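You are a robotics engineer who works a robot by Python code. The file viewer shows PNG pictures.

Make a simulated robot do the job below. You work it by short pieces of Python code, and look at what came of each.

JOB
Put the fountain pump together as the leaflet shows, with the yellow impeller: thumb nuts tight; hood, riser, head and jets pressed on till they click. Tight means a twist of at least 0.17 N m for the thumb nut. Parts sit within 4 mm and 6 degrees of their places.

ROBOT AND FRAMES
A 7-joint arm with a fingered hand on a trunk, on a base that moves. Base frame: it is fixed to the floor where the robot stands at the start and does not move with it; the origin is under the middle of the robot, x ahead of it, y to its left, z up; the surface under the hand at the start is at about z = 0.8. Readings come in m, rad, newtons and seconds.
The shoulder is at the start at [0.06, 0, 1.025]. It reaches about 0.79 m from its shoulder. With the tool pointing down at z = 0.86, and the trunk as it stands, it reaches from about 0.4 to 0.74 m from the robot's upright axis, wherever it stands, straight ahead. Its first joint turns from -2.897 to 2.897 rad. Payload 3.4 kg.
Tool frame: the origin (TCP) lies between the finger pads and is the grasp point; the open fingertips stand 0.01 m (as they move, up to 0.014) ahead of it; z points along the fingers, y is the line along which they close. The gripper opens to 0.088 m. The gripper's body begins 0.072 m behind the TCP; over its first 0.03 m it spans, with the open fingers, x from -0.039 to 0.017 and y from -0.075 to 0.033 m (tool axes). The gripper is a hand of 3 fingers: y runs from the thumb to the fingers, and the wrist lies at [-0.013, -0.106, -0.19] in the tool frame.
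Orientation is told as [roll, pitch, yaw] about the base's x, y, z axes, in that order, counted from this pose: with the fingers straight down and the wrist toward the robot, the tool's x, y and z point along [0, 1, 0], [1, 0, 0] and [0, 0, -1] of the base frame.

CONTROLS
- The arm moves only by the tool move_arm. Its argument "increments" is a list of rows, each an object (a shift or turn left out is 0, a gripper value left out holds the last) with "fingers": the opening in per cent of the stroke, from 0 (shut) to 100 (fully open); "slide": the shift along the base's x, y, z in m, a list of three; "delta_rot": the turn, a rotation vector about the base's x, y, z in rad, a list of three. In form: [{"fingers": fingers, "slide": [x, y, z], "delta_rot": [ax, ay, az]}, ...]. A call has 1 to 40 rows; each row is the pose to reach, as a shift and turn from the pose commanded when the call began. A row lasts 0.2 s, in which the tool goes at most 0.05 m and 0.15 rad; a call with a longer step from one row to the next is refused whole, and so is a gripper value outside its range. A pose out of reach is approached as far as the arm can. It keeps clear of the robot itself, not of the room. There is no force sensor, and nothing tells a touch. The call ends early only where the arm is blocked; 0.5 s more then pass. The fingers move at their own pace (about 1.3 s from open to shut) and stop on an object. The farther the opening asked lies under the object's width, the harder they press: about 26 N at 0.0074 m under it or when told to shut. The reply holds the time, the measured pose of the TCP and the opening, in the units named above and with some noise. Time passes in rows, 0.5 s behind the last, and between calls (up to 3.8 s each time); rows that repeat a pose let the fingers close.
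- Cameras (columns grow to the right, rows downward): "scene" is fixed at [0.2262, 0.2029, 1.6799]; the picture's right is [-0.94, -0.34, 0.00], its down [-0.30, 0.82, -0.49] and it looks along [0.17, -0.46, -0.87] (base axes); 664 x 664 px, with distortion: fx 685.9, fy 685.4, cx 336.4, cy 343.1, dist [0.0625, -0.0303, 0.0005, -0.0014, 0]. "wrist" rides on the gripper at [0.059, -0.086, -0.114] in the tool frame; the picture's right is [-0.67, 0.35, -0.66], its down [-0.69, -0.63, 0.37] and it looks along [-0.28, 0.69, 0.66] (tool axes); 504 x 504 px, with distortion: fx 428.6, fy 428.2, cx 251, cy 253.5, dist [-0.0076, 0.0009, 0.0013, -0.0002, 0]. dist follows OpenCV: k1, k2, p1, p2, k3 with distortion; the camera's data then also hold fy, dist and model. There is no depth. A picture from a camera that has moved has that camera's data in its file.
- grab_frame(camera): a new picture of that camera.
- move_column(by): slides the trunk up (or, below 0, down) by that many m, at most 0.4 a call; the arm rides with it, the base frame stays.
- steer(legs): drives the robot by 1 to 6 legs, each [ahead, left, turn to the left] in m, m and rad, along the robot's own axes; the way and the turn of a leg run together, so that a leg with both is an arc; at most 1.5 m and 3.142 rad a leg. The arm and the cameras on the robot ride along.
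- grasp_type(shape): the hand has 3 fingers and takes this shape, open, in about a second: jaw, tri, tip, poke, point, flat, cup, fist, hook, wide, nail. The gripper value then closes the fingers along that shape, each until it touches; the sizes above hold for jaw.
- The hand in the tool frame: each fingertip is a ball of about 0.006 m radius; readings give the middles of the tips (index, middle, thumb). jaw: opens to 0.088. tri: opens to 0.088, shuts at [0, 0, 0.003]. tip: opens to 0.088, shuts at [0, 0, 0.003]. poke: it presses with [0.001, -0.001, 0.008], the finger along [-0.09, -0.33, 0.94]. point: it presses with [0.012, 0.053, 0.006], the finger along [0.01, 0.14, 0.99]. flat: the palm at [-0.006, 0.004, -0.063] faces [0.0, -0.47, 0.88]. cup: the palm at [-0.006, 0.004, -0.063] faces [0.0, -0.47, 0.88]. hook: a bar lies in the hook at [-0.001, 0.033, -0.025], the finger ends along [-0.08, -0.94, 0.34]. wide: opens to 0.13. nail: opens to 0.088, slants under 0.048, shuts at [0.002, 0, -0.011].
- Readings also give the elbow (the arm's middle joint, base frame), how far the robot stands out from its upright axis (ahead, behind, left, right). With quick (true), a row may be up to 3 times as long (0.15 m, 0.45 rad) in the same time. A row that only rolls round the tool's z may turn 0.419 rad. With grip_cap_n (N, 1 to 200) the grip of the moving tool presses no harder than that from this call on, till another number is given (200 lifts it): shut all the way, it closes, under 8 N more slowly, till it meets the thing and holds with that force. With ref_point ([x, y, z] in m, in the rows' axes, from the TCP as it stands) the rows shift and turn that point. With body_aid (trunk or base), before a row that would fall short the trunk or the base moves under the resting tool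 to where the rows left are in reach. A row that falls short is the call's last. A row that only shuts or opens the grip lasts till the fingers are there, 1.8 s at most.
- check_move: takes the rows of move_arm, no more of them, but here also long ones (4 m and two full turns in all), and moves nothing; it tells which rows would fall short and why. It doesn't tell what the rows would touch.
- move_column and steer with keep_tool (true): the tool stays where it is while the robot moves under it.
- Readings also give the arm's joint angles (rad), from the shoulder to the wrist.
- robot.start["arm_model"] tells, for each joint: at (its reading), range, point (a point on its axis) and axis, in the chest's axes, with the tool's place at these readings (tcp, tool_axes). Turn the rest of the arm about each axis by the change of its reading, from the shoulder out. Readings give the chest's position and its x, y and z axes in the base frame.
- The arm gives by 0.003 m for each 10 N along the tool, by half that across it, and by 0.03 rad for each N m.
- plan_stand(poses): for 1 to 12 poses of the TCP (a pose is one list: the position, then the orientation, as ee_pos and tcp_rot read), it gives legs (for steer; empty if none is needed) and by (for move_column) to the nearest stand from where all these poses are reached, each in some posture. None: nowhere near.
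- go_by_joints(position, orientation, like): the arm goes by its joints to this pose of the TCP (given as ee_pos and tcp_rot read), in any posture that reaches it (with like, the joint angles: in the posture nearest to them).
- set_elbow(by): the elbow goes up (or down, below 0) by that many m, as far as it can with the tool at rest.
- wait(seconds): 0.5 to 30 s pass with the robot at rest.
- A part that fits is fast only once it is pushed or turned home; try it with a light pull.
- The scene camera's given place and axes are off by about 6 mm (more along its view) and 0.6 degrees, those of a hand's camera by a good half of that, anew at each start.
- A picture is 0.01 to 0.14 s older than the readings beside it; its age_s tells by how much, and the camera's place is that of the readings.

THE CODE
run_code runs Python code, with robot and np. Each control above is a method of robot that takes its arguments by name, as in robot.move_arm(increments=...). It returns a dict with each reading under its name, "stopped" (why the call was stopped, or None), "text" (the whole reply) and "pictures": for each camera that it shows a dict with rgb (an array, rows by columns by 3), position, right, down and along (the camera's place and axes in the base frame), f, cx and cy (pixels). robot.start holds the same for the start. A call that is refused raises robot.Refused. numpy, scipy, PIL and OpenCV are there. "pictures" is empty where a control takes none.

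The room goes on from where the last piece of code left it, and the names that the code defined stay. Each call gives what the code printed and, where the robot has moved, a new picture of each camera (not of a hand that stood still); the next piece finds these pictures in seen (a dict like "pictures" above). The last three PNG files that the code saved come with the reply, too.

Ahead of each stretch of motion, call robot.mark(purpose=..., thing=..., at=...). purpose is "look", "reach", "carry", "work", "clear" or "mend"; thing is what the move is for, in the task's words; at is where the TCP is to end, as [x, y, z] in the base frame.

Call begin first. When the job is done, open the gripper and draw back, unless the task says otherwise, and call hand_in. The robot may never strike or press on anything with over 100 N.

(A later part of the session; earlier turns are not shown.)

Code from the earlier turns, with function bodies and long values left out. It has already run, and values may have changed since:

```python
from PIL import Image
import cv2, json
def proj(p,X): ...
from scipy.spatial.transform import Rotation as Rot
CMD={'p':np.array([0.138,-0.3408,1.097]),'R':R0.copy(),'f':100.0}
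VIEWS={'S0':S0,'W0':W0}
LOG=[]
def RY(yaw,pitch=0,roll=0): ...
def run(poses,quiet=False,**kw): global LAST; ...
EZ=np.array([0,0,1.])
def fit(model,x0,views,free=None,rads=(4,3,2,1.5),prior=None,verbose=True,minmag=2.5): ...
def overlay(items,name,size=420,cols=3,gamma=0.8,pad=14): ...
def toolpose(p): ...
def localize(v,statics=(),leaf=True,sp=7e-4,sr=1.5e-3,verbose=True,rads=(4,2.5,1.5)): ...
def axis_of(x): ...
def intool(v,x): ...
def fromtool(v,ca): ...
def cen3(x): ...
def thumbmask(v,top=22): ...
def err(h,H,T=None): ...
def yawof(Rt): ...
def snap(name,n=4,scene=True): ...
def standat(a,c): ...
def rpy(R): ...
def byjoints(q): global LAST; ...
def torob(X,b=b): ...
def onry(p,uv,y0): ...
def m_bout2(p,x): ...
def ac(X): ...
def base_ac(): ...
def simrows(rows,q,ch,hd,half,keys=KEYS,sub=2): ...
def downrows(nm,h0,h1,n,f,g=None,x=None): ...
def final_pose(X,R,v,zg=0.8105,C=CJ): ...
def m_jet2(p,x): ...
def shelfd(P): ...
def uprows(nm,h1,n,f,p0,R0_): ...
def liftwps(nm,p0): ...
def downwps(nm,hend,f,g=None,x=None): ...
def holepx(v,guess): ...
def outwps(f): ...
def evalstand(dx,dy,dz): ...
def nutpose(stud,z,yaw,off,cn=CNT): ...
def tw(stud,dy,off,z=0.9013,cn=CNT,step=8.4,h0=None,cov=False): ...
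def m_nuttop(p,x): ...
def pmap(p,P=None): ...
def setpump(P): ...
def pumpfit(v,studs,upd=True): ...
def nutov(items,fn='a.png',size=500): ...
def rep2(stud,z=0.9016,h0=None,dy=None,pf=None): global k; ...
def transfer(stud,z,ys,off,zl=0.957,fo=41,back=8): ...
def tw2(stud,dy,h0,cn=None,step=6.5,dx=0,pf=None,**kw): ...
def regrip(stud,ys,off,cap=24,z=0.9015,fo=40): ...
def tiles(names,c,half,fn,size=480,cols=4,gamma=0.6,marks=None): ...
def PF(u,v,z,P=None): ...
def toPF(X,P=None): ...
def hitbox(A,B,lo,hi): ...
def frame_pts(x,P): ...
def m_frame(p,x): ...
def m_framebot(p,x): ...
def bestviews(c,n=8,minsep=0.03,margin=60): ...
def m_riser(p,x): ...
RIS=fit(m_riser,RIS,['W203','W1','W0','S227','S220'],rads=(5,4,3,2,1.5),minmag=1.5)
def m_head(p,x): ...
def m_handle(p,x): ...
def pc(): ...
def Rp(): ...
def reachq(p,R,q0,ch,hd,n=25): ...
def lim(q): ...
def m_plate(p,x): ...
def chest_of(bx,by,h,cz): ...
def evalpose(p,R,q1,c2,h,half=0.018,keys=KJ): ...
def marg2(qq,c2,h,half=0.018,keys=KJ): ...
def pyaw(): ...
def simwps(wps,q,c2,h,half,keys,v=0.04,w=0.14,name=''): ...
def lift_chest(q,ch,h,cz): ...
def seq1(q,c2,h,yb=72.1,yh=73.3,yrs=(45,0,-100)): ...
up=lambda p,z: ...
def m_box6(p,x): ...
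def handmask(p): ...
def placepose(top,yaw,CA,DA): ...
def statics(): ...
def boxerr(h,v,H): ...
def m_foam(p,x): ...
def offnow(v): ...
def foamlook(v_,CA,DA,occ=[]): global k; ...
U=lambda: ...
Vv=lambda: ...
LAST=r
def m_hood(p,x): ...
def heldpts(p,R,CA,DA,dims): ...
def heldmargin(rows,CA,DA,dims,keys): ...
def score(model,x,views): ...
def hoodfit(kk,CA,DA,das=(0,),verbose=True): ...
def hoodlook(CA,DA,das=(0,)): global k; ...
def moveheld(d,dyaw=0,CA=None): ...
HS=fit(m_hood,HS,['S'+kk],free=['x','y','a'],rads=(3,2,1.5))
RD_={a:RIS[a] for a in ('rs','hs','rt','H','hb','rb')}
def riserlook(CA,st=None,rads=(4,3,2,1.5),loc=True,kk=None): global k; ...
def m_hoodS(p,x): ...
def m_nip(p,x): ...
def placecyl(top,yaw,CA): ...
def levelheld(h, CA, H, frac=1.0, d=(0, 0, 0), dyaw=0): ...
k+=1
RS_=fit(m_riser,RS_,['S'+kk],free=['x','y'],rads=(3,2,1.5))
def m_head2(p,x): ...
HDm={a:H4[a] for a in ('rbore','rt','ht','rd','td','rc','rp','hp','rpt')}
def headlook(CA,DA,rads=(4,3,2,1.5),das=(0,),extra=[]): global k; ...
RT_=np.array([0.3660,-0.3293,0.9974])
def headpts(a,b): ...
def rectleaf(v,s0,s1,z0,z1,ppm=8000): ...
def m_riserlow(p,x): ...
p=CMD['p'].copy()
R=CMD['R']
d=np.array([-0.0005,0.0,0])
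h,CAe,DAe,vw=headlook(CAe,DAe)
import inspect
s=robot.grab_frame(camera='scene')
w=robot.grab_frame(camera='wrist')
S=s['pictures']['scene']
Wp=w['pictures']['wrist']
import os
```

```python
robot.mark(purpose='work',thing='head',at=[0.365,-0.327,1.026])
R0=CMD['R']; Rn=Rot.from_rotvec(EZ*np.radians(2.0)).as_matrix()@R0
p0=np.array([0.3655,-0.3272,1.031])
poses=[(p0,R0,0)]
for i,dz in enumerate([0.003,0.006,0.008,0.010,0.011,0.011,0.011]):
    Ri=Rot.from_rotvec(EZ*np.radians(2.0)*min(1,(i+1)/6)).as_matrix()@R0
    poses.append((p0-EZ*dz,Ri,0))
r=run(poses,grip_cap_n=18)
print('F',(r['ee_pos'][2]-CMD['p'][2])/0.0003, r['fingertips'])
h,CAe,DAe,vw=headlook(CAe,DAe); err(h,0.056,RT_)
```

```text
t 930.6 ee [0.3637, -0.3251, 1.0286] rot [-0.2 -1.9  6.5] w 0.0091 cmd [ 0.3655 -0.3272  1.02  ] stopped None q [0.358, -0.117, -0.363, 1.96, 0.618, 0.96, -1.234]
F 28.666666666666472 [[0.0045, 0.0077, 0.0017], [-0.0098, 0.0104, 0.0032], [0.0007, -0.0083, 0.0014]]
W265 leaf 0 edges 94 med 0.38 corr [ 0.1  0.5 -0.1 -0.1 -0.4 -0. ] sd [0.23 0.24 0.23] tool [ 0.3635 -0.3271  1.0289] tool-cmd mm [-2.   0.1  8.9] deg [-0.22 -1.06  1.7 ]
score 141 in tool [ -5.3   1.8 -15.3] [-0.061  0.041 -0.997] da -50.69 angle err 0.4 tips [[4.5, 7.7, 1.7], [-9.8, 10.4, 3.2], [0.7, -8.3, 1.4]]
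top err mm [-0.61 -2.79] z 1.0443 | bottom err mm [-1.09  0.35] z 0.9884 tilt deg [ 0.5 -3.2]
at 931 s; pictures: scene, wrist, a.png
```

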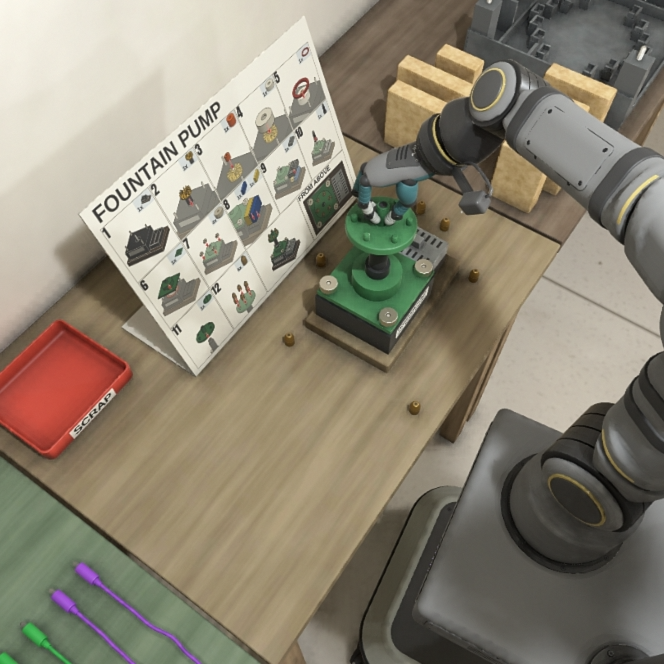

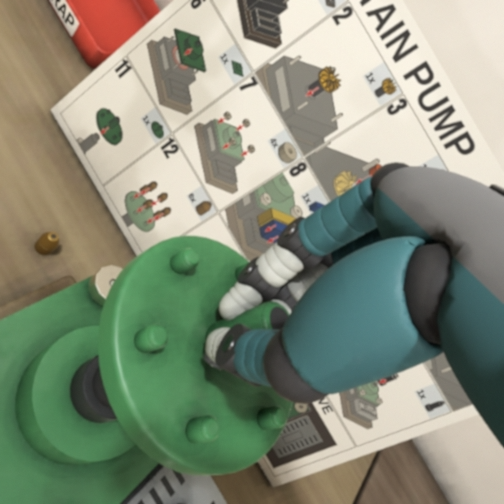

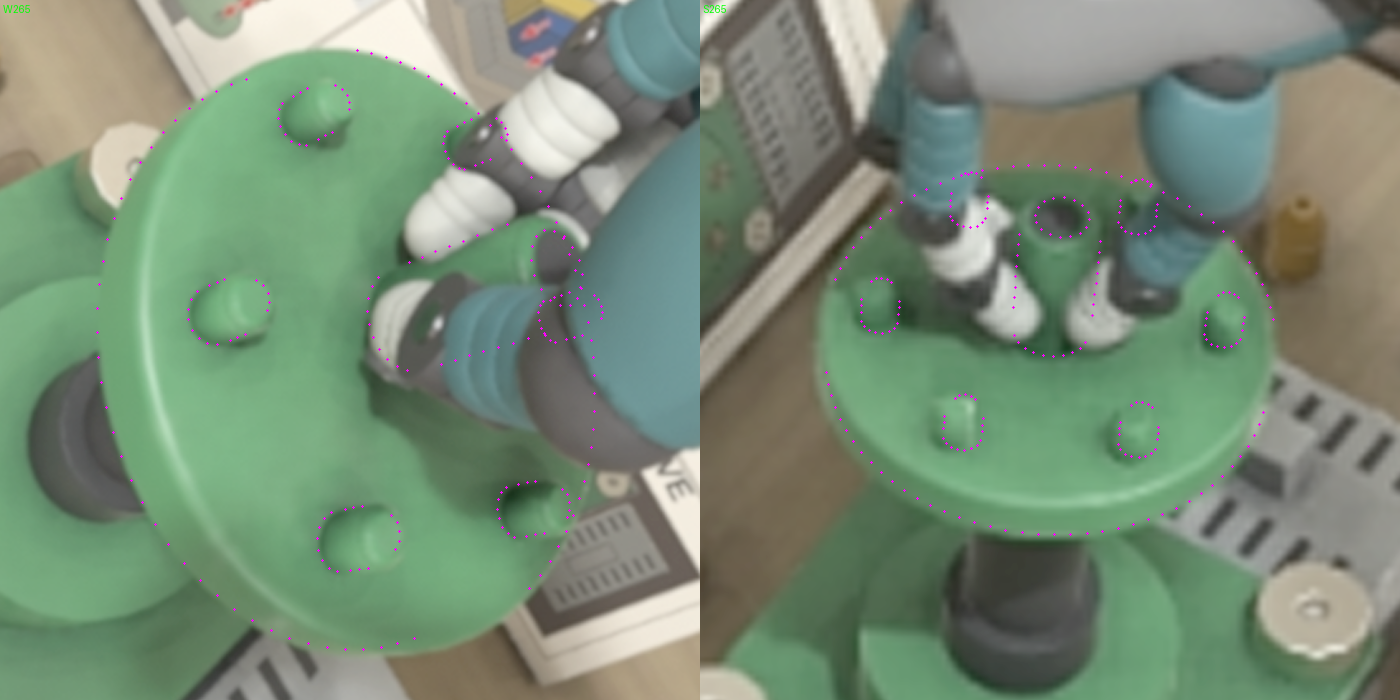

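```python
for r_,c_,w_ in LOG[-45:]:
    if 'ee_pos' not in r_: continue
    e=np.array(r_['ee_pos']); d=1000*(e-c_['p'])
    print(r_['t'], np.round(e,4), 'ee-cmd',np.round(d,1), 'f',c_['f'],'w',r_['gripper_width'],'rot',np.round(np.degrees(r_['tcp_rot']),1), np.round(1000*np.array(r_['fingertips']),1).tolist())
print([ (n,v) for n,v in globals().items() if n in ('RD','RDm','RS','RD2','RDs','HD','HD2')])
```

```text
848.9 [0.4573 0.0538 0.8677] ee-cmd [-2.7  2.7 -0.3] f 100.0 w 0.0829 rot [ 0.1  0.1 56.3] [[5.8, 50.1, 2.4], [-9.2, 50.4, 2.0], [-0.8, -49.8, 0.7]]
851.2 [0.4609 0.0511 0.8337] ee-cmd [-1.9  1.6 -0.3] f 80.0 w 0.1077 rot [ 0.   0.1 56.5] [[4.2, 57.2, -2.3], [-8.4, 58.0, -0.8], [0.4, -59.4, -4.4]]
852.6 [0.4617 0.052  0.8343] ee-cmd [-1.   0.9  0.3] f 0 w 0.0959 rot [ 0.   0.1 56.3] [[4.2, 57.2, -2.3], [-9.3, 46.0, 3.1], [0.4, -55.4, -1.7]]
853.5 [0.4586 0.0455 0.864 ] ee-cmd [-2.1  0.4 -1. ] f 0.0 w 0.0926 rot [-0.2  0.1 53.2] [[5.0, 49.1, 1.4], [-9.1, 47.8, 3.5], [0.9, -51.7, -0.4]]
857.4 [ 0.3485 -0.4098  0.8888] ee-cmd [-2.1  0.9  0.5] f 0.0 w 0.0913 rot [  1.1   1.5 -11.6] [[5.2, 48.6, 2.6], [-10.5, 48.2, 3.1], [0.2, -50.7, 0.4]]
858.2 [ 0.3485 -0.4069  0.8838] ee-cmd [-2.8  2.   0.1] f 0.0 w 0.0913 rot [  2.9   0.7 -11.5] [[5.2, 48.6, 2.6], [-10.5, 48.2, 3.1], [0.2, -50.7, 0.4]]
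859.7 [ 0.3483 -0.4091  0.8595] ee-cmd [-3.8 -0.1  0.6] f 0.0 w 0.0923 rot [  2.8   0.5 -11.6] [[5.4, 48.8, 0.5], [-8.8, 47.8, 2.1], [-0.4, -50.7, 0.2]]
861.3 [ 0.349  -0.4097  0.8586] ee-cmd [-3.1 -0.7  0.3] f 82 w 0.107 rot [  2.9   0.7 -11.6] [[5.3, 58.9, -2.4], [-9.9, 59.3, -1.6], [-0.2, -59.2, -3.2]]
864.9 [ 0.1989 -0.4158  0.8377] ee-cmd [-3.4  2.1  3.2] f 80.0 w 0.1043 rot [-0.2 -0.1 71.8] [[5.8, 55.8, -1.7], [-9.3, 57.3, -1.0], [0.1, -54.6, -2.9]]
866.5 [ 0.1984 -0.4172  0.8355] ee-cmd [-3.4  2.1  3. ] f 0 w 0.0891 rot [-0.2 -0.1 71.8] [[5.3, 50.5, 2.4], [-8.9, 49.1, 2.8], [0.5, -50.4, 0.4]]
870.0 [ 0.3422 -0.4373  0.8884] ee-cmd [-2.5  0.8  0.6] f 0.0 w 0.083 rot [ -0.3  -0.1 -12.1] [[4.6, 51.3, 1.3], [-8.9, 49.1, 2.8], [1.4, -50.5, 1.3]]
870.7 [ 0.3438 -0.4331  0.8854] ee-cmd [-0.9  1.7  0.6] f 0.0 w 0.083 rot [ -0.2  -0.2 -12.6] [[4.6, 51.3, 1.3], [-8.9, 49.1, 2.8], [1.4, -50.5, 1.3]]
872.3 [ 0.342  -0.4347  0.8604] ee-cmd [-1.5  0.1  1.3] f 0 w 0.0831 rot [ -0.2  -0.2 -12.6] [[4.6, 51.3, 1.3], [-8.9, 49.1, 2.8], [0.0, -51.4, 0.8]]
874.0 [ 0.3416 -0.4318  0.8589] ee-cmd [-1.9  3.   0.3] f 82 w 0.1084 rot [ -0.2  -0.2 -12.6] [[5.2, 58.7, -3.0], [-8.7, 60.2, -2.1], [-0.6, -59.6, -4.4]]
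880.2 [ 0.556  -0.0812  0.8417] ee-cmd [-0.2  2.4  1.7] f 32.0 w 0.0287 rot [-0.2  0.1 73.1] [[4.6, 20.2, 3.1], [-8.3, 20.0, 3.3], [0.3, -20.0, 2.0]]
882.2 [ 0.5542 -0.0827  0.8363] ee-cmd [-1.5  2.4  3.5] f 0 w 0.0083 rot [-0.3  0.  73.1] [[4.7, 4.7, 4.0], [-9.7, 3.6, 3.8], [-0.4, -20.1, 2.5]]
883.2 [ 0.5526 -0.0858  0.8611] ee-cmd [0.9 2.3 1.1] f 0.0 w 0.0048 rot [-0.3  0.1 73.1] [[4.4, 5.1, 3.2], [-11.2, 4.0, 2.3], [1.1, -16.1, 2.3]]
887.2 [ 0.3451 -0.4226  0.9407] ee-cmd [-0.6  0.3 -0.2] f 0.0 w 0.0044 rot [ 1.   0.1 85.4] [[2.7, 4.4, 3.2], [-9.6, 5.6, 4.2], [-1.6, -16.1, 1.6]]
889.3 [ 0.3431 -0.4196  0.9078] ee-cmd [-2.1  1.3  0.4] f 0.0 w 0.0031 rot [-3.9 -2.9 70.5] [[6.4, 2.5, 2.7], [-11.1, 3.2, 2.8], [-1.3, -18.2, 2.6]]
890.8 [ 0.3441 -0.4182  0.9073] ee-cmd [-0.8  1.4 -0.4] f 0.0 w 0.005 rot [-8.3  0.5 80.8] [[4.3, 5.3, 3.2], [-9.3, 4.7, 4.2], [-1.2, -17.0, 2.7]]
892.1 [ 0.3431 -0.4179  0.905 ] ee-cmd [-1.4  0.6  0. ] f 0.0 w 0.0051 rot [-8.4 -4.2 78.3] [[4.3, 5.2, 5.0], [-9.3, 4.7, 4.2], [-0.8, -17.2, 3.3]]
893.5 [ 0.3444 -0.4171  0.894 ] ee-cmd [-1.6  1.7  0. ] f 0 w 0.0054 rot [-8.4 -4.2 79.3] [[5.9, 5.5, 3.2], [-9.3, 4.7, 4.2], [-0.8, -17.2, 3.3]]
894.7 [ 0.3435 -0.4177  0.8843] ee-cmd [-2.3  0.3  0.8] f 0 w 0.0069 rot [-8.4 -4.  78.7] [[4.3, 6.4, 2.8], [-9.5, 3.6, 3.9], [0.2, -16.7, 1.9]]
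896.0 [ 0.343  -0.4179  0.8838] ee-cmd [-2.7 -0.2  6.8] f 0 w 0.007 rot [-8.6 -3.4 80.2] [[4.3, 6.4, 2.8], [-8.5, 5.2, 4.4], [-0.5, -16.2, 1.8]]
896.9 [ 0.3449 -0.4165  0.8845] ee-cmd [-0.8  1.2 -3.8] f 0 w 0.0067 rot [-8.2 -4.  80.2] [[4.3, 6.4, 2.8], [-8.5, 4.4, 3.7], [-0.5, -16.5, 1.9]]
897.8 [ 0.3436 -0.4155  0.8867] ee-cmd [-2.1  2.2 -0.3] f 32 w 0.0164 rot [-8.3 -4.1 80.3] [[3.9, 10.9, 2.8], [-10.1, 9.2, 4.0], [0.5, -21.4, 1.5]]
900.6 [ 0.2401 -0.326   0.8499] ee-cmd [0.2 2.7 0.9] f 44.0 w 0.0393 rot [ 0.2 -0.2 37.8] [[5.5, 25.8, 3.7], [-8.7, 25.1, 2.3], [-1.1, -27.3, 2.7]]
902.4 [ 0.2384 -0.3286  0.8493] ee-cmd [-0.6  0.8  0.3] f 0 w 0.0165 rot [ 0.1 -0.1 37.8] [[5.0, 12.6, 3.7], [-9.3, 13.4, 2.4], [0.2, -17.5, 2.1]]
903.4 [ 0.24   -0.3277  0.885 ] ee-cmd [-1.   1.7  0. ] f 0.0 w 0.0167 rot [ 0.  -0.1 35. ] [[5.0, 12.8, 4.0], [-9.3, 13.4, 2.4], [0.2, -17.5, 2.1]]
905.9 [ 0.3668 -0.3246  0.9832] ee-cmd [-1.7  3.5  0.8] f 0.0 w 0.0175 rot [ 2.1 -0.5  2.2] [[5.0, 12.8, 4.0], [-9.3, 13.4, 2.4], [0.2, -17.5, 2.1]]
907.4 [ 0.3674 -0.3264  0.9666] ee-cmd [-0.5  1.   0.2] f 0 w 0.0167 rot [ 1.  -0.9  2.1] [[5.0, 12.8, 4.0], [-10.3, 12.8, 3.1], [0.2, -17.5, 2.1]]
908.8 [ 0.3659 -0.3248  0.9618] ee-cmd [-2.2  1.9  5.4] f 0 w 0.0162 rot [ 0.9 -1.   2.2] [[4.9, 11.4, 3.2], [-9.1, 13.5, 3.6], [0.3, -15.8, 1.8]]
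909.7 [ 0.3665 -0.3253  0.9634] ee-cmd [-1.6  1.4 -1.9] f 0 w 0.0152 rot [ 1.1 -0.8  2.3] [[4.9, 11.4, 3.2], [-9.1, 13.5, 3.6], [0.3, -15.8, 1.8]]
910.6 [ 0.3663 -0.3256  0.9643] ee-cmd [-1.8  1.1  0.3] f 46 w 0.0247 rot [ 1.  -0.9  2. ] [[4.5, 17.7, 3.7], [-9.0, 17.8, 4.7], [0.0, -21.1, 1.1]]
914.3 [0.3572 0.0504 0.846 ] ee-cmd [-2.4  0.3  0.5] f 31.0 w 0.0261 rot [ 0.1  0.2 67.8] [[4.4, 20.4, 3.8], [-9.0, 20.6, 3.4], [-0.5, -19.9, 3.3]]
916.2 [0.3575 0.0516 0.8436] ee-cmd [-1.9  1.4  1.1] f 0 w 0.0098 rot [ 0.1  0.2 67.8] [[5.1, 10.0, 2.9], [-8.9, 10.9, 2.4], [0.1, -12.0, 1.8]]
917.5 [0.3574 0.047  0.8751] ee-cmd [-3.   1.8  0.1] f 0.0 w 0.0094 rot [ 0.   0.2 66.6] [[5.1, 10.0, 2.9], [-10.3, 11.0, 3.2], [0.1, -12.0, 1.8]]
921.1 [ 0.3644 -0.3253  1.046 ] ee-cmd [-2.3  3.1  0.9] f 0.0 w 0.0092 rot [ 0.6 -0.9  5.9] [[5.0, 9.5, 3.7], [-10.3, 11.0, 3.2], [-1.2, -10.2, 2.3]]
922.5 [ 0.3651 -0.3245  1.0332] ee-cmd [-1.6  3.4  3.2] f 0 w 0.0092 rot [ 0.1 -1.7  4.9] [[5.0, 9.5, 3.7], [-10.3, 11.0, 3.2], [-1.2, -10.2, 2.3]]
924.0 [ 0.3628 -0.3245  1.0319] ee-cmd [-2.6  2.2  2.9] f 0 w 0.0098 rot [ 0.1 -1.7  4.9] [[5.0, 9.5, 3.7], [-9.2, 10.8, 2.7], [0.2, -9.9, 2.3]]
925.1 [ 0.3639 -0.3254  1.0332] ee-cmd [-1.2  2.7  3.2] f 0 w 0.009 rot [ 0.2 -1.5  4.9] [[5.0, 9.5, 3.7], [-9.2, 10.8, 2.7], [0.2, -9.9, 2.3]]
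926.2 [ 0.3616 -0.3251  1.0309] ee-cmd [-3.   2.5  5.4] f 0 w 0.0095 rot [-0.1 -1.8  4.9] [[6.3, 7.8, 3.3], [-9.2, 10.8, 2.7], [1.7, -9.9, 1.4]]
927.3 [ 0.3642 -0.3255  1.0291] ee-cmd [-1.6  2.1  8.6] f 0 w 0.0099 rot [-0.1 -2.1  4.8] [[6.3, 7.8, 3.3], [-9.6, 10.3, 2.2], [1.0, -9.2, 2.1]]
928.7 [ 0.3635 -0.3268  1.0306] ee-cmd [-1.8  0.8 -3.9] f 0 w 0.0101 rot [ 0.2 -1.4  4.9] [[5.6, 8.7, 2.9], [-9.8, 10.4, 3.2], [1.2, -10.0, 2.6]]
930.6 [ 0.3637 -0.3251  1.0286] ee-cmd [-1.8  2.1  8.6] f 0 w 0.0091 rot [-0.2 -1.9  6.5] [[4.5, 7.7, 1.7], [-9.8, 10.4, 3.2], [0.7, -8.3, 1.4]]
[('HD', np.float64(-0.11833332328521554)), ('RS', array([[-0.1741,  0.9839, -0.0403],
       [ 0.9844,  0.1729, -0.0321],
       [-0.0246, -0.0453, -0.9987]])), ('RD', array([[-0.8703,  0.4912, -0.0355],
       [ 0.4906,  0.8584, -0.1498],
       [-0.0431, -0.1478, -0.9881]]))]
at 931 s; pictures: none, as the robot has not moved
```

```python
print([n for n in VIEWS if n[0]=='W'][-14:])
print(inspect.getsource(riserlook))
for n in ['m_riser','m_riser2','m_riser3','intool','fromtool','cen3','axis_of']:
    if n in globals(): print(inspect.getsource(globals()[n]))
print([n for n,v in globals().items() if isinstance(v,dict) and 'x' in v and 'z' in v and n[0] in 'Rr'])
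hs={}
for kk in range(258,266):
    v='W%d'%kk
    if v not in VIEWS: continue
    p=VIEWS[v]; t,Rt=toolpose(p)
    print(kk,p['rd']['t'],np.round(t,4))
```

```text
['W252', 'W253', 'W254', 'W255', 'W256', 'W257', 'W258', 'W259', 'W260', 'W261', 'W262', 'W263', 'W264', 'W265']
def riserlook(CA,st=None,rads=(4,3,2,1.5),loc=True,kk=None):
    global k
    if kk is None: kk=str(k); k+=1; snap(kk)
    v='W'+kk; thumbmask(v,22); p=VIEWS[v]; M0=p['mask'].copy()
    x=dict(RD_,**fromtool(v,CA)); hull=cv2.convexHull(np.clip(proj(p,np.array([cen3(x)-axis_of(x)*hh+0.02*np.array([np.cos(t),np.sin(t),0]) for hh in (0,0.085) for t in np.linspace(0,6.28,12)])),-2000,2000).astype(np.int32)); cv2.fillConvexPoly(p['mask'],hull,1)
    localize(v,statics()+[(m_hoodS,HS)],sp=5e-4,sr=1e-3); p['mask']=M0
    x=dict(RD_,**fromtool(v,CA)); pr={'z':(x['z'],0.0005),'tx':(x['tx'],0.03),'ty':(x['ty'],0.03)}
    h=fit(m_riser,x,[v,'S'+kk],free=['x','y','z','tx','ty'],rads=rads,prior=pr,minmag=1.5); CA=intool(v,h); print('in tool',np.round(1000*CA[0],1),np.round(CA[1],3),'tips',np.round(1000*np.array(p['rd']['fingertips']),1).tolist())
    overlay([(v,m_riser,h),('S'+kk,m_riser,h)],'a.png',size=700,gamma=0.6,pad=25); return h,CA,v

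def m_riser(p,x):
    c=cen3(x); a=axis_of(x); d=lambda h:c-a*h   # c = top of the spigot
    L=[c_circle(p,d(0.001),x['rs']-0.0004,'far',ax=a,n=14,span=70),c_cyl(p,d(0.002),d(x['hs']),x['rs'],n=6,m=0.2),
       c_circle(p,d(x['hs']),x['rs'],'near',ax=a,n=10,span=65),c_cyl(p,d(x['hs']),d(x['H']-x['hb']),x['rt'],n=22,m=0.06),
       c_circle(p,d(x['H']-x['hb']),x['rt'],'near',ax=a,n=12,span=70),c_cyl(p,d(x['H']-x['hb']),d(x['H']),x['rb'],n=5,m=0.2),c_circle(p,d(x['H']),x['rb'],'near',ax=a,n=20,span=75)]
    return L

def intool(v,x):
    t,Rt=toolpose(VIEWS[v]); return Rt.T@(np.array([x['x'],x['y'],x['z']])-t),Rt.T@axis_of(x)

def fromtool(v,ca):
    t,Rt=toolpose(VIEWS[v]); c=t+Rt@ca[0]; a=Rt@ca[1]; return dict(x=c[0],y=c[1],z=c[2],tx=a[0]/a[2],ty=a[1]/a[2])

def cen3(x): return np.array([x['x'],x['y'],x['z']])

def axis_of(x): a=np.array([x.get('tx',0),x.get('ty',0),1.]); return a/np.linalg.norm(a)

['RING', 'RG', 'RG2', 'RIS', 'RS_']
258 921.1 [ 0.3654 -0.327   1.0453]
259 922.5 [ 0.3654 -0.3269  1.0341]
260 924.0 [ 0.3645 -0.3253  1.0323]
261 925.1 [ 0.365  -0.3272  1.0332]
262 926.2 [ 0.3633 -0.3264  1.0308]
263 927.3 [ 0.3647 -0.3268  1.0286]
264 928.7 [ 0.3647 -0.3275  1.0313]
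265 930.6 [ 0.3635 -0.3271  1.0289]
at 931 s; pictures: none, as the robot has not moved
```

```python
print(RD_); print(RS_); print(RIS)
hs={}
CA_=CAe; DA_=DAe
for kk in range(265,257,-1):
    v='W%d'%kk; vs=[v,'S%d'%kk]; t,Rt=toolpose(VIEWS[v])
    x=dict(HDm,**fromtool(v,CA_)); x['a']=yawof(Rt)+DA_
    pr={'z':(x['z'],0.002),'tx':(x['tx'],0.05),'ty':(x['ty'],0.05)}
    x=fit(m_head2,x,vs,free=['x','y','z','tx','ty','a'],rads=(6,4,3,2,1.5),prior=pr,minmag=1.5,verbose=False)
    hs[kk]=x; CA_=intool(v,x); DA_=x['a']-yawof(Rt)
for kk in sorted(hs):
    print(kk,round(score(m_head2,hs[kk],['W%d'%kk,'S%d'%kk])),end=' '); err(hs[kk],0.056,RT_)
tiles(['S%d'%i for i in (256,257,258,259,261,263,264,265)],np.array([0.366,-0.3293,0.93]),0.03,'a.png',size=450,cols=4,gamma=0.6)
tiles(['W%d'%i for i in (256,257,258,259,261,263,264,265)],np.array([0.366,-0.3293,0.925]),0.03,'b.png',size=450,cols=4,gamma=0.6)
```

```text
{'rs': np.float64(0.008962022306289064), 'hs': np.float64(0.013397073016988215), 'rt': np.float64(0.012260870554741133), 'H': np.float64(0.0833075055841669), 'hb': np.float64(0.015406283748893381), 'rb': np.float64(0.016708527855768356)}
{'rs': np.float64(0.008962022306289064), 'hs': np.float64(0.013397073016988215), 'rt': np.float64(0.012260870554741133), 'H': np.float64(0.0833075055841669), 'hb': np.float64(0.015406283748893381), 'rb': np.float64(0.016708527855768356), 'x': np.float64(0.36583889142217485), 'y': np.float64(-0.3289803997712757), 'z': np.float64(0.9973563967806973), 'tx': np.float64(0.006209761226127005), 'ty': np.float64(-0.0027306670555058057)}
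{'x': np.float64(0.2390733737734998), 'y': np.float64(-0.32950262395414176), 'z': np.float64(0.8837467243648627), 'rs': np.float64(0.008962022306289064), 'hs': np.float64(0.013397073016988215), 'rt': np.float64(0.012260870554741133), 'H': np.float64(0.0833075055841669), 'hb': np.float64(0.015406283748893381), 'rb': np.float64(0.016708527855768356)}
258 162 top err mm [ 0.34 -0.5 ] z 1.0588 | bottom err mm [-0.03  0.01] z 1.0028 tilt deg [ 0.4 -0.5]
259 161 top err mm [ 0.71 -0.85] z 1.0486 | bottom err mm [-0.95  0.7 ] z 0.9926 tilt deg [ 1.7 -1.6]
260 147 top err mm [-1.    2.21] z 1.0474 | bottom err mm [-1.38  0.57] z 0.9915 tilt deg [0.4 1.7]
261 153 top err mm [-0.27 -0.37] z 1.0472 | bottom err mm [-1.13  0.5 ] z 0.9912 tilt deg [ 0.9 -0.9]
262 153 top err mm [-2.28  0.56] z 1.0459 | bottom err mm [-1.06  0.59] z 0.9899 tilt deg [-1.2 -0. ]
263 167 top err mm [-0.39  0.12] z 1.045 | bottom err mm [-1.26  0.58] z 0.989 tilt deg [ 0.9 -0.5]
264 151 top err mm [ 0.11 -1.34] z 1.0449 | bottom err mm [-1.16  0.54] z 0.9889 tilt deg [ 1.3 -1.9]
265 140 top err mm [-0.62 -2.77] z 1.0444 | bottom err mm [-1.18  0.4 ] z 0.9885 tilt deg [ 0.6 -3.2]
at 931 s; pictures: a.png, b.png
```

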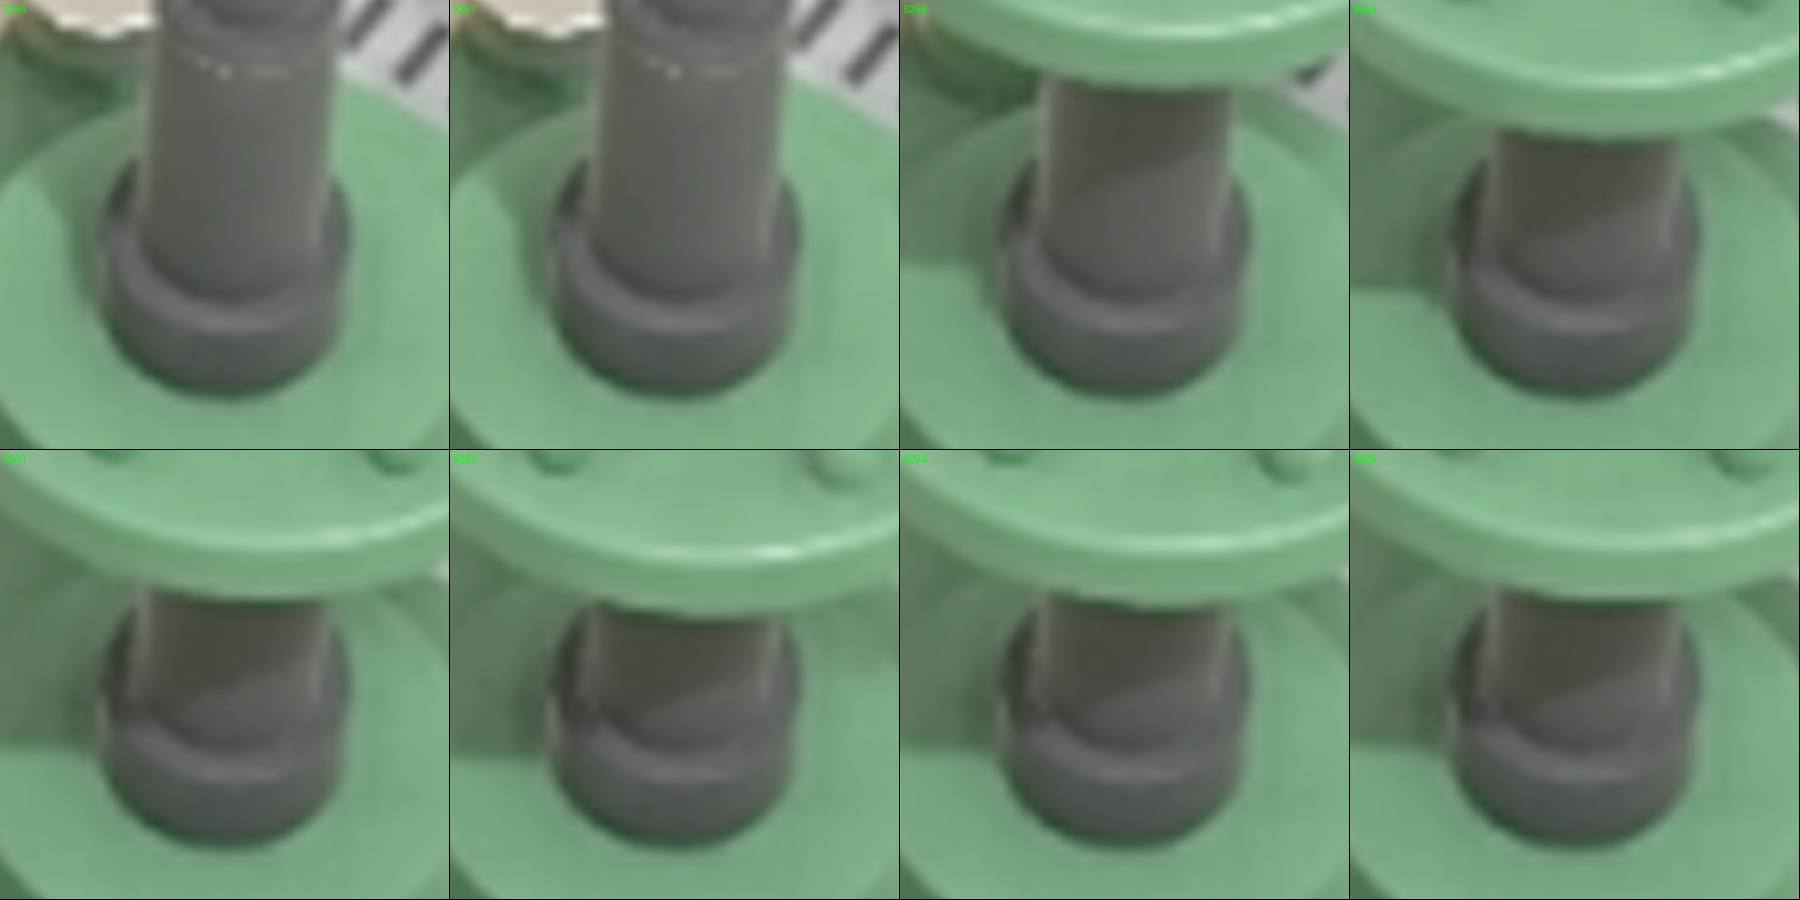

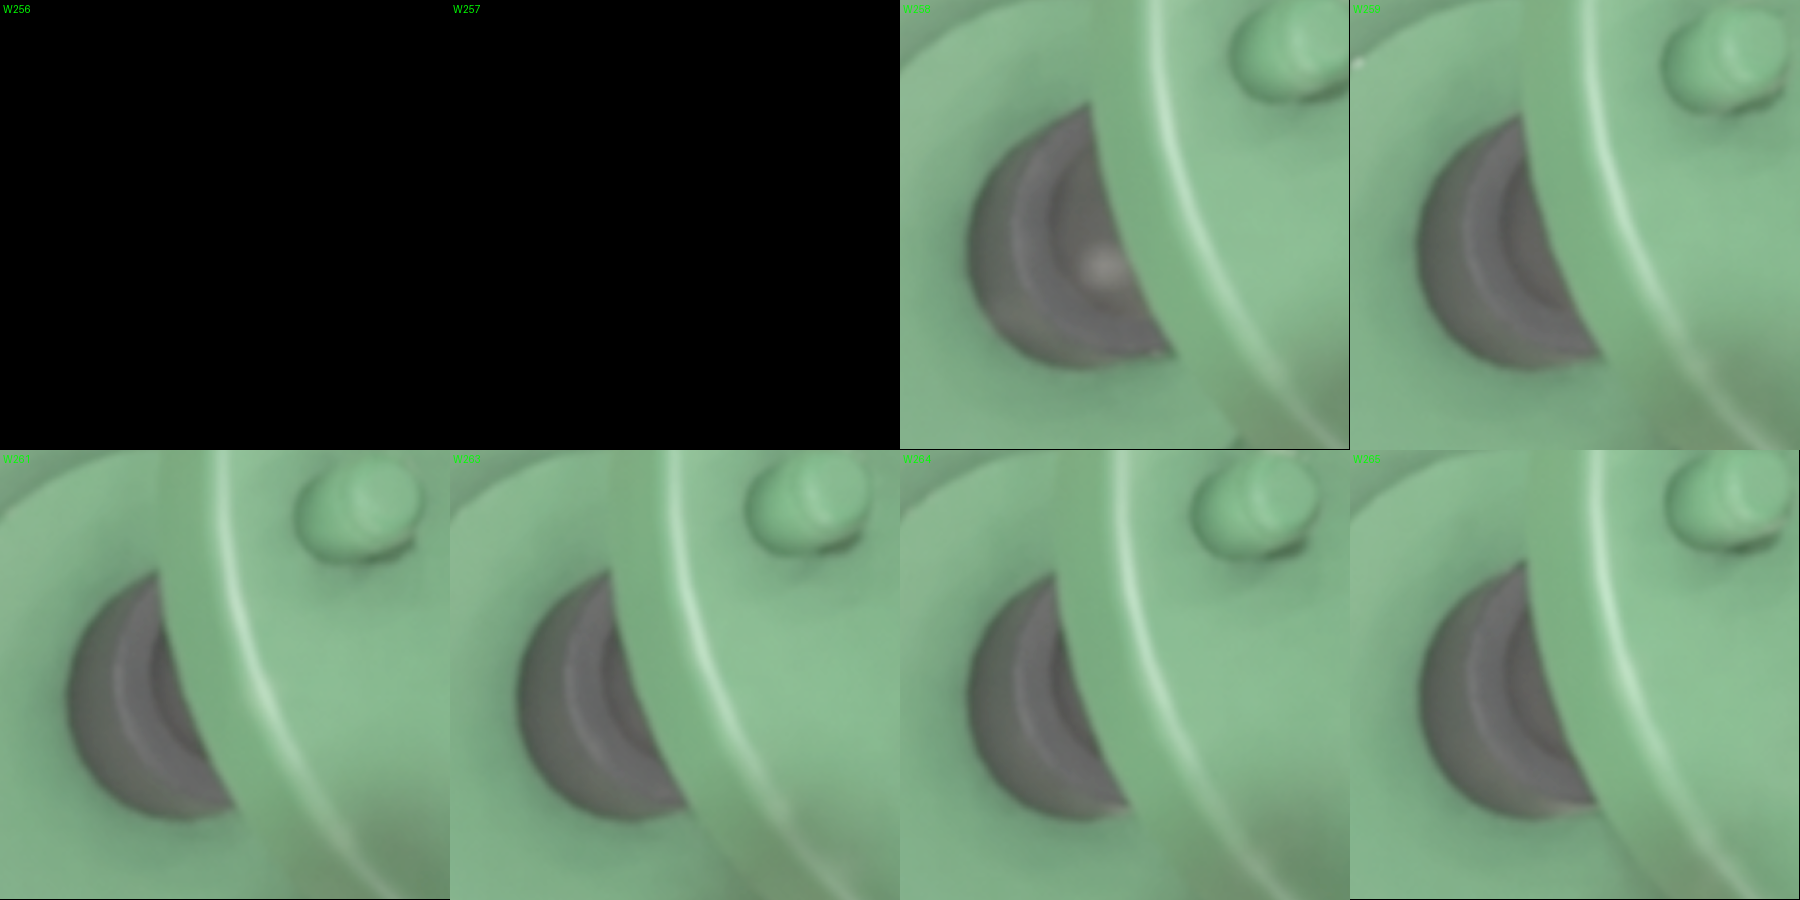

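```python
robot.mark(purpose='work',thing='head',at=[0.365,-0.328,1.019])
Rl=RY(6.5)
print(np.round(Rl,3))
pxy=np.array([0.366,-0.3282,0])
poses=[(np.array([0.3658,-0.3278,1.027]),CMD['R'],0),(pxy+EZ*1.028,Rl,14)]
for z in [1.026,1.023,1.019,1.015,1.012,1.010,1.009,1.009]:
    poses.append((pxy+EZ*z,Rl,14))
r=run(poses,grip_cap_n=200)
print('F',(r['ee_pos'][2]-CMD['p'][2])/0.0003, r['fingertips'])
def headlook2(h0,rads=(6,4,3,2,1.5),extra=[],show_=True):
    global k
    kk=str(k); k+=1; snap(kk); v='W'+kk; thumbmask(v,22); p=VIEWS[v]; M0=p['mask'].copy()
    x=dict(h0); hull=cv2.convexHull(np.clip(proj(p,np.array([cen3(x)-axis_of(x)*hh+rr*np.array([np.cos(t),np.sin(t),0]) for hh,rr in ((0,0.01),(0.025,0.048),(0.047,0.048)) for t in np.linspace(0,6.28,20)])),-2000,2000).astype(np.int32)); cv2.fillConvexPoly(p['mask'],hull,1)
    localize(v,statics()+[(m_hoodS,HS)]+extra,sp=5e-4,sr=1e-3); p['mask']=M0; vs=[v,'S'+kk]; best=None
    for dz in (0,-0.002,-0.004):
        x=dict(h0,tx=0.,ty=0.,x=0.3649,y=-0.3288); x['z']+=dz; pr={'z':(x['z'],0.002),'tx':(0,0.05),'ty':(0,0.05)}
        x=fit(m_head2,x,vs,free=['x','y','z','tx','ty','a'],rads=rads,prior=pr,minmag=1.5,verbose=False); s=score(m_head2,x,vs)
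        if best is None or s>best[0]: best=(s,x)
    h=best[1]; print('score',round(best[0]),'in tool',np.round(1000*intool(v,h)[0],1),'angle err',round((np.degrees(h['a'])-pyaw()-90+30)%60-30,2)); err(h,0.056,RT_)
    if show_: overlay([(v,m_head2,h),('S'+kk,m_head2,h)],'a.png',size=700,gamma=0.7,pad=20)
    return h,v
h,vw=headlook2(hs[265])
```

```text
[[-0.197  0.98   0.022]
 [ 0.98   0.197  0.007]
 [ 0.002  0.023 -1.   ]]
t 933.2 ee [0.3626, -0.3245, 1.02] rot [-0.1 -1.7 11.1] w 0.0157 cmd [ 0.366  -0.3282  1.009 ] stopped None q [0.356, -0.077, -0.382, 1.951, 0.66, 1.0, -1.342]
F 36.66666666666707 [[0.0044, 0.0112, 0.0019], [-0.0101, 0.0126, 0.0019], [0.0018, -0.0097, 0.0004]]
W266 leaf 0 edges 93 med 0.51 corr [-0.5 -0.   0.3 -0.   0.5 -0.2] sd [0.22 0.23 0.23] tool [ 0.3624 -0.3263  1.0195] tool-cmd mm [-3.6  1.9 10.5] deg [-0.13 -0.78  1.7 ]
score 125 in tool [ -3.3   1.4 -20.7] angle err -0.19
top err mm [-2.24 -0.09] z 1.0402 | bottom err mm [-1.11  0.64] z 0.9842 tilt deg [-1.2 -0.8]
at 933 s; pictures: scene, wrist, a.png
```

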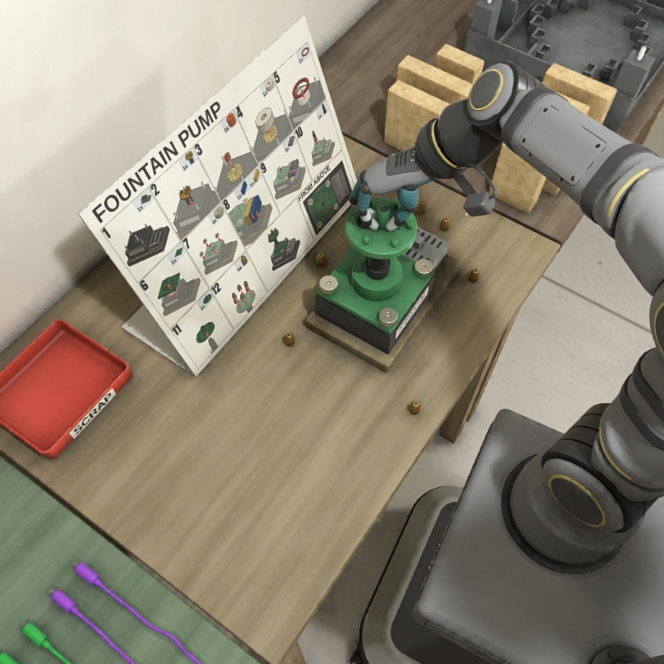

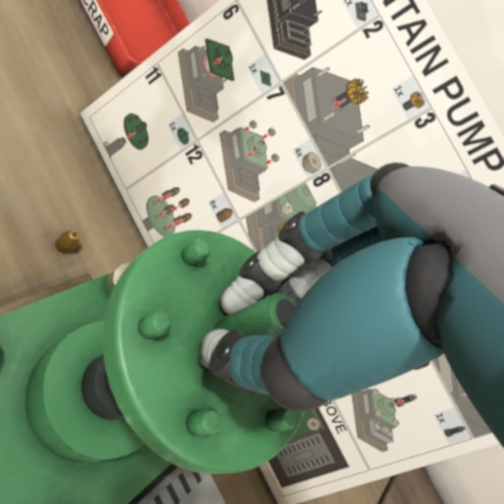

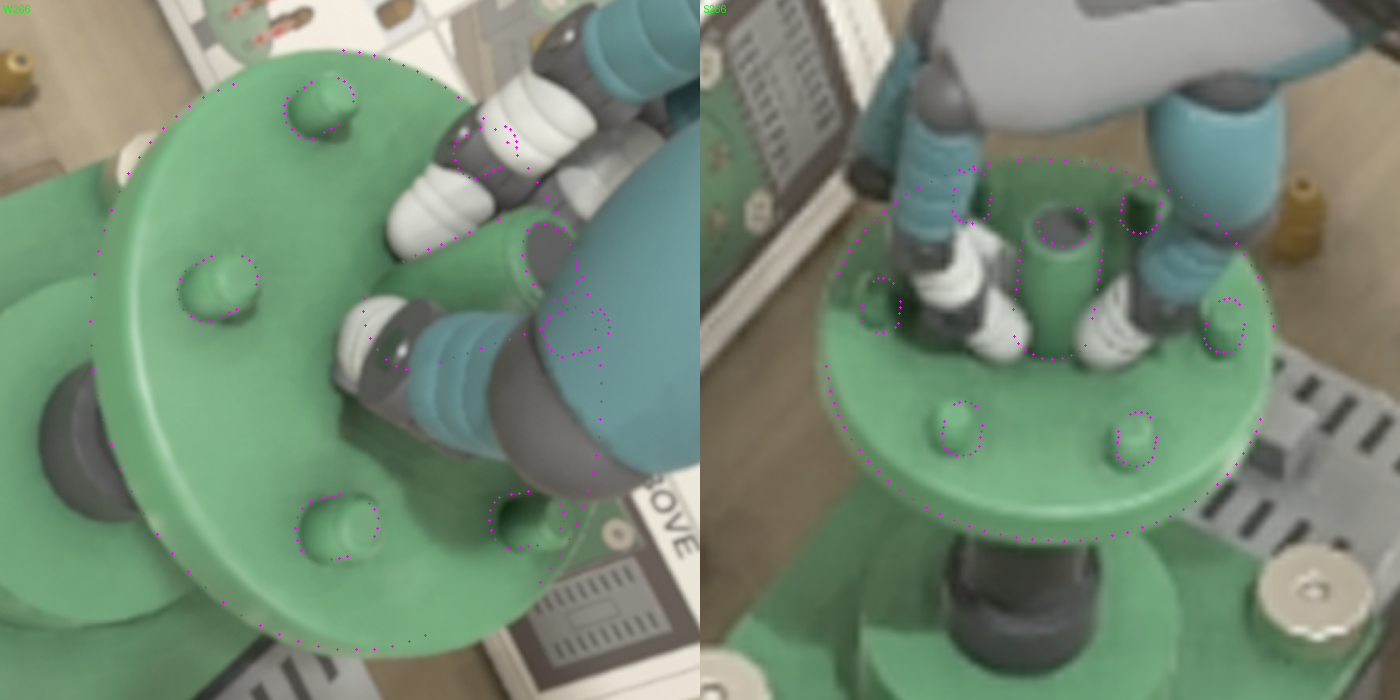

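```python
import types
refs={}
def names(co):
    s=set(co.co_names)
    for c in co.co_consts:
        if isinstance(c,types.CodeType): s|=names(c)
    return s
for n_,f_ in list(globals().items()):
    if isinstance(f_,types.FunctionType) and f_.__globals__ is globals():
        for g_ in names(f_.__code__):
            if g_ in globals() and not isinstance(globals()[g_],(types.FunctionType,types.ModuleType,type)): refs.setdefault(g_,[]).append(n_)
print({g_:(v_[:4]) for g_,v_ in refs.items()})
```

```text
{'robot': ['grab', 'run', 'check', 'chk'], 'T': ['proj', 'fk', 'ik', 'rows_to'], 'c_': ['ray', 'ortho', 'circ', 'fitcircle'], 'R0': ['Rtool', 'rpy'], 'TCP0': ['fk', 'FK'], 'PT': ['fk'], 'q0': ['fk'], 'TA': ['fk'], 'AX': ['fk'], 'RNG': ['ik', 'lim'], 'r_': ['ik', 'make_rows', 'BA', 'c_cyl'], 'CMD': ['make_rows', 'torows', 'show', 'run'], 'items': ['run', 'BA', 'fit', 'mount_est'], 'LOG': ['run'], 'LAST': ['run', '_snap', 'rim', 'looknut'], 'CAL': ['snap', 'BA', 'toolpose', 'localize'], 'MR': ['snap', 'toolpose', 'calib', 'camof'], 'VIEWS': ['snap', 'BA', 'fit', 'overlay'], 'MP': ['snap', 'toolpose', 'calib', 'camof'], 'HANDMASK': ['patch', 'handmask', 'bestviews'], 'x': ['fitcircle', 'fit', 'localize', 'pnp_init'], 'OBS': ['add', 'BA', 'clear', 'vis'], 'PTS': ['BA'], 'EZ': ['m_imp', 'm_shaft', 'level', 'Raxis'], 'st': ['mount_est'], 'LBL': ['leafpts'], 'REFS': ['leafpts'], 'cen': ['leafpts'], 'e2': ['leafpts'], 'e1': ['leafpts'], 'IMP': ['m_imp_h'], 'SH': ['err'], 'PA0': ['Rp', 'PF', 'toPF', 'pyaw'], 'PUMP': ['Rp', 'pmap', 'setpump', 'pumpfit'], 'BASE': ['coverr', 'm_studs'], 'C0': ['F', 'tomap', 'robframe', 'torob'], 'GT': ['F', 'tomap', 'robframe', 'torob'], 'GR': ['F', 'tomap', 'robframe', 'torob'], 'STUD': ['m_studs', 'looknut', 'nutstate', 'sceneheight'], 'STAT':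 ['looknut', 'nutstate', 'report', 'setpump'], 'NUTA': ['looknut', 'nutstate', 'report', 'rep2'], 'NUTH': ['looknut'], 'CN': ['twist', 'stroke'], 'CNT': ['regrip', 'transfer', 'tw2'], 'TH': ['orbit', 'onto'], 'OFF': ['orbit', 'onto', 'cycle', 'uncycle'], 'COVS': ['covfit', 'setpump'], 'STAT0': ['covfit'], 'k': ['rep', 'rep2', 'foamlook', 'hoodlook'], 'COV2': ['rep', 'setpump'], 'AK': ['FK'], 'AP': ['FK', 'best_grasp', 'solve', 'seeds_for'], 'TAX': ['FK'], 'Q0': ['FK'], 'AA': ['FK'], 'AK2': ['FK'], 'TT': ['ds', 'xyz', 'rectleaf'], 'D0': ['ds', 'xyz', 'rectleaf'], 'TN': ['ds', 'xyz', 'rectleaf'], 'co': ['onleaf'], 'QR': ['IK', 'solve'], 'LEGS': ['standclear'], 'CHP': ['standclear'], 'HM': ['vis'], '_HL': ['body'], 'ARMR': ['body', 'marg2'], 'RT': ['desc'], 'UC': ['standat', 'drive_to', 'ac', 'base_ac'], 'UA': ['standat', 'drive_to', 'ac', 'base_ac'], 'ZK': ['pathposes', 'planlift', 'downrows', 'liftwps'], 'GR_': ['downrows', 'uprows', 'liftwps', 'downwps'], 'PL': ['downrows', 'liftwps', 'downwps'], 'CA': ['evalstand'], 'ch': ['evalstand'], 'q': ['evalstand'], 'R1': ['evalstand'], 'p1': ['evalstand'], 'hd': ['evalstand'], 'PC0': ['pmap', 'PF', 'toPF'], 'HOUSE': ['setpump', 'statics'], 'COVST_0': ['setpump'], 'COV2_0': ['setpump'], 'STUD_0': ['setpump', 'pumpfit'], 'HOUSE_0': ['setpump'], 'COVS_0': ['setpump'], 'SB': ['pumpfit'], 'FRM': ['m_framebot', 'm_frameout'], 'HOOD': ['m_handle', 'seq1'], 'RIS': ['seq1'], 'BLUE': ['seq1'], 'HEAD': ['seq1'], 'YEL': ['seq1'], 'STATF': ['statics'], 'FD': ['foamlook'], 'FSTAT': ['hoodlook'], 'HD_': ['hoodlook', 'hoodfit'], 'VH': ['hoodlook'], 'CAh': ['moveheld'], 'HS': ['riserlook', 'headlook', 'headlook2'], 'RD_': ['riserlook', 'm_riserlow'], 'HDm': ['headlook'], 'RT_': ['headlook2']}
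at 933 s; pictures: none, as the robot has not moved
```

```python
R0=np.array([[0,1,0],[1,0,0],[0,0,-1.]])
print(np.round(np.degrees(rpy(CMD['R'])),2), LAST['tcp_rot'])
h,vw=headlook2(h)
```

```text
[ 0.13 -1.31 11.34] [-0.002, -0.029, 0.193]
W267 leaf 90 edges 133 med 0.38 corr [-0.1 -0.1  1.3 -0.5  2.4  0.9] sd [0.16 0.17 0.08] tool [ 0.3635 -0.326   1.0191] tool-cmd mm [-2.5  2.2 10.1] deg [-0.24 -0.2  -0.14]
score 156 in tool [ -2.9   0.9 -21.7] angle err -2.1
top err mm [-1.69  0.64] z 1.0407 | bottom err mm [-0.93  0.71] z 0.9847 tilt deg [-0.8 -0.1]
at 933 s; pictures: a.png
```

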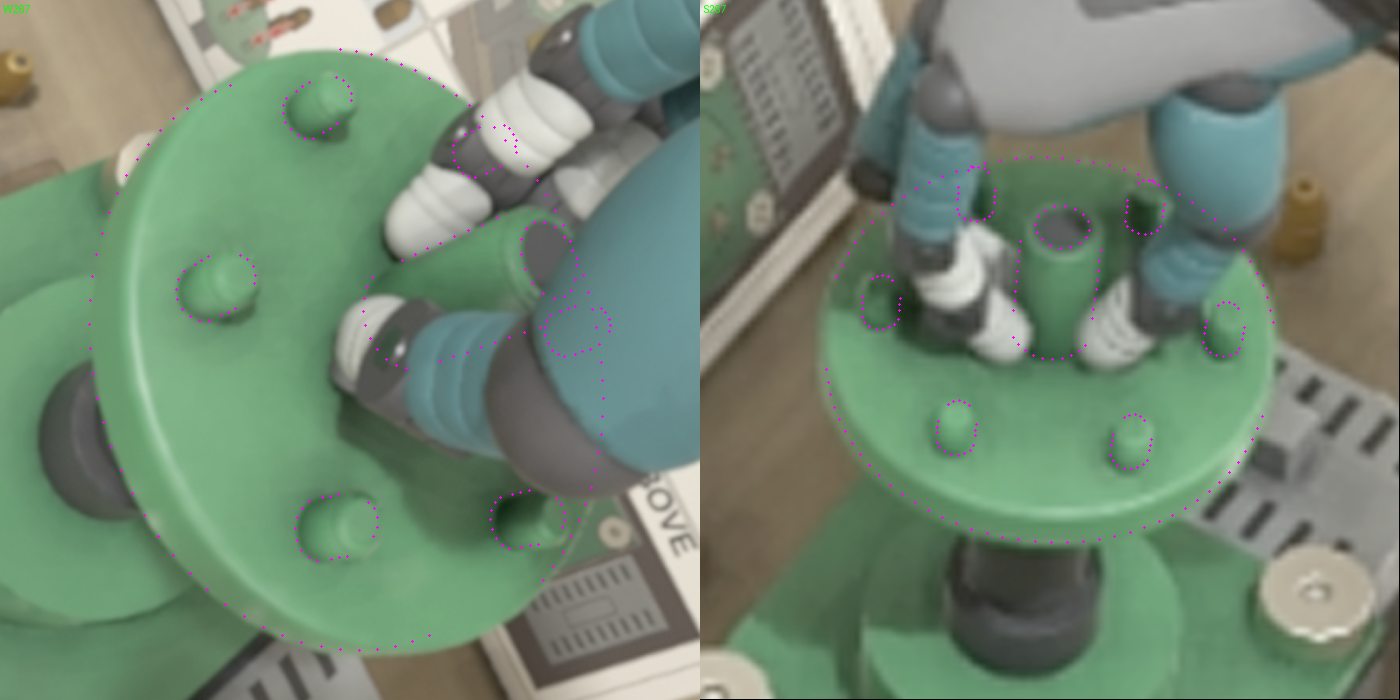

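```python
robot.mark(purpose='work',thing='head',at=[0.365,-0.328,1.019])
pc=CMD['p'].copy(); Rc=CMD['R']
r=run([(pc+np.array([0.0005,-0.0003,-0.002]),Rc,14),(pc+np.array([0.0008,-0.0005,-0.0038]),Rc,14),(pc+np.array([0.0008,-0.0005,-0.0038]),Rc,14)])
print('F',(r['ee_pos'][2]-CMD['p'][2])/0.0003, r['fingertips'])
h,vw=headlook2(h)
```

```text
t 934.4 ee [0.3636, -0.3244, 1.018] rot [ 0.1 -1.7 11.2] w 0.0152 cmd [ 0.3668 -0.3287  1.0052] stopped None q [0.354, -0.065, -0.384, 1.943, 0.665, 1.004, -1.344]
F 42.666666666667155 [[0.0049, 0.0095, 0.0015], [-0.009, 0.0113, 0.0022], [0.0029, -0.0095, 0.0009]]
W268 leaf 90 edges 134 med 0.38 corr [0.9 0.5 0.9 0.5 0.9 1.6] sd [0.17 0.17 0.08] tool [ 0.3644 -0.3261  1.0184] tool-cmd mm [-2.4  2.6 13.2] deg [-0.06 -0.18 -0.05]
score 143 in tool [ -2.7   0.6 -22.3] angle err -2.53
top err mm [-1.06  0.54] z 1.0407 | bottom err mm [-1.07  0.43] z 0.9847 tilt deg [0.  0.1]
at 934 s; pictures: scene, wrist, a.png
```

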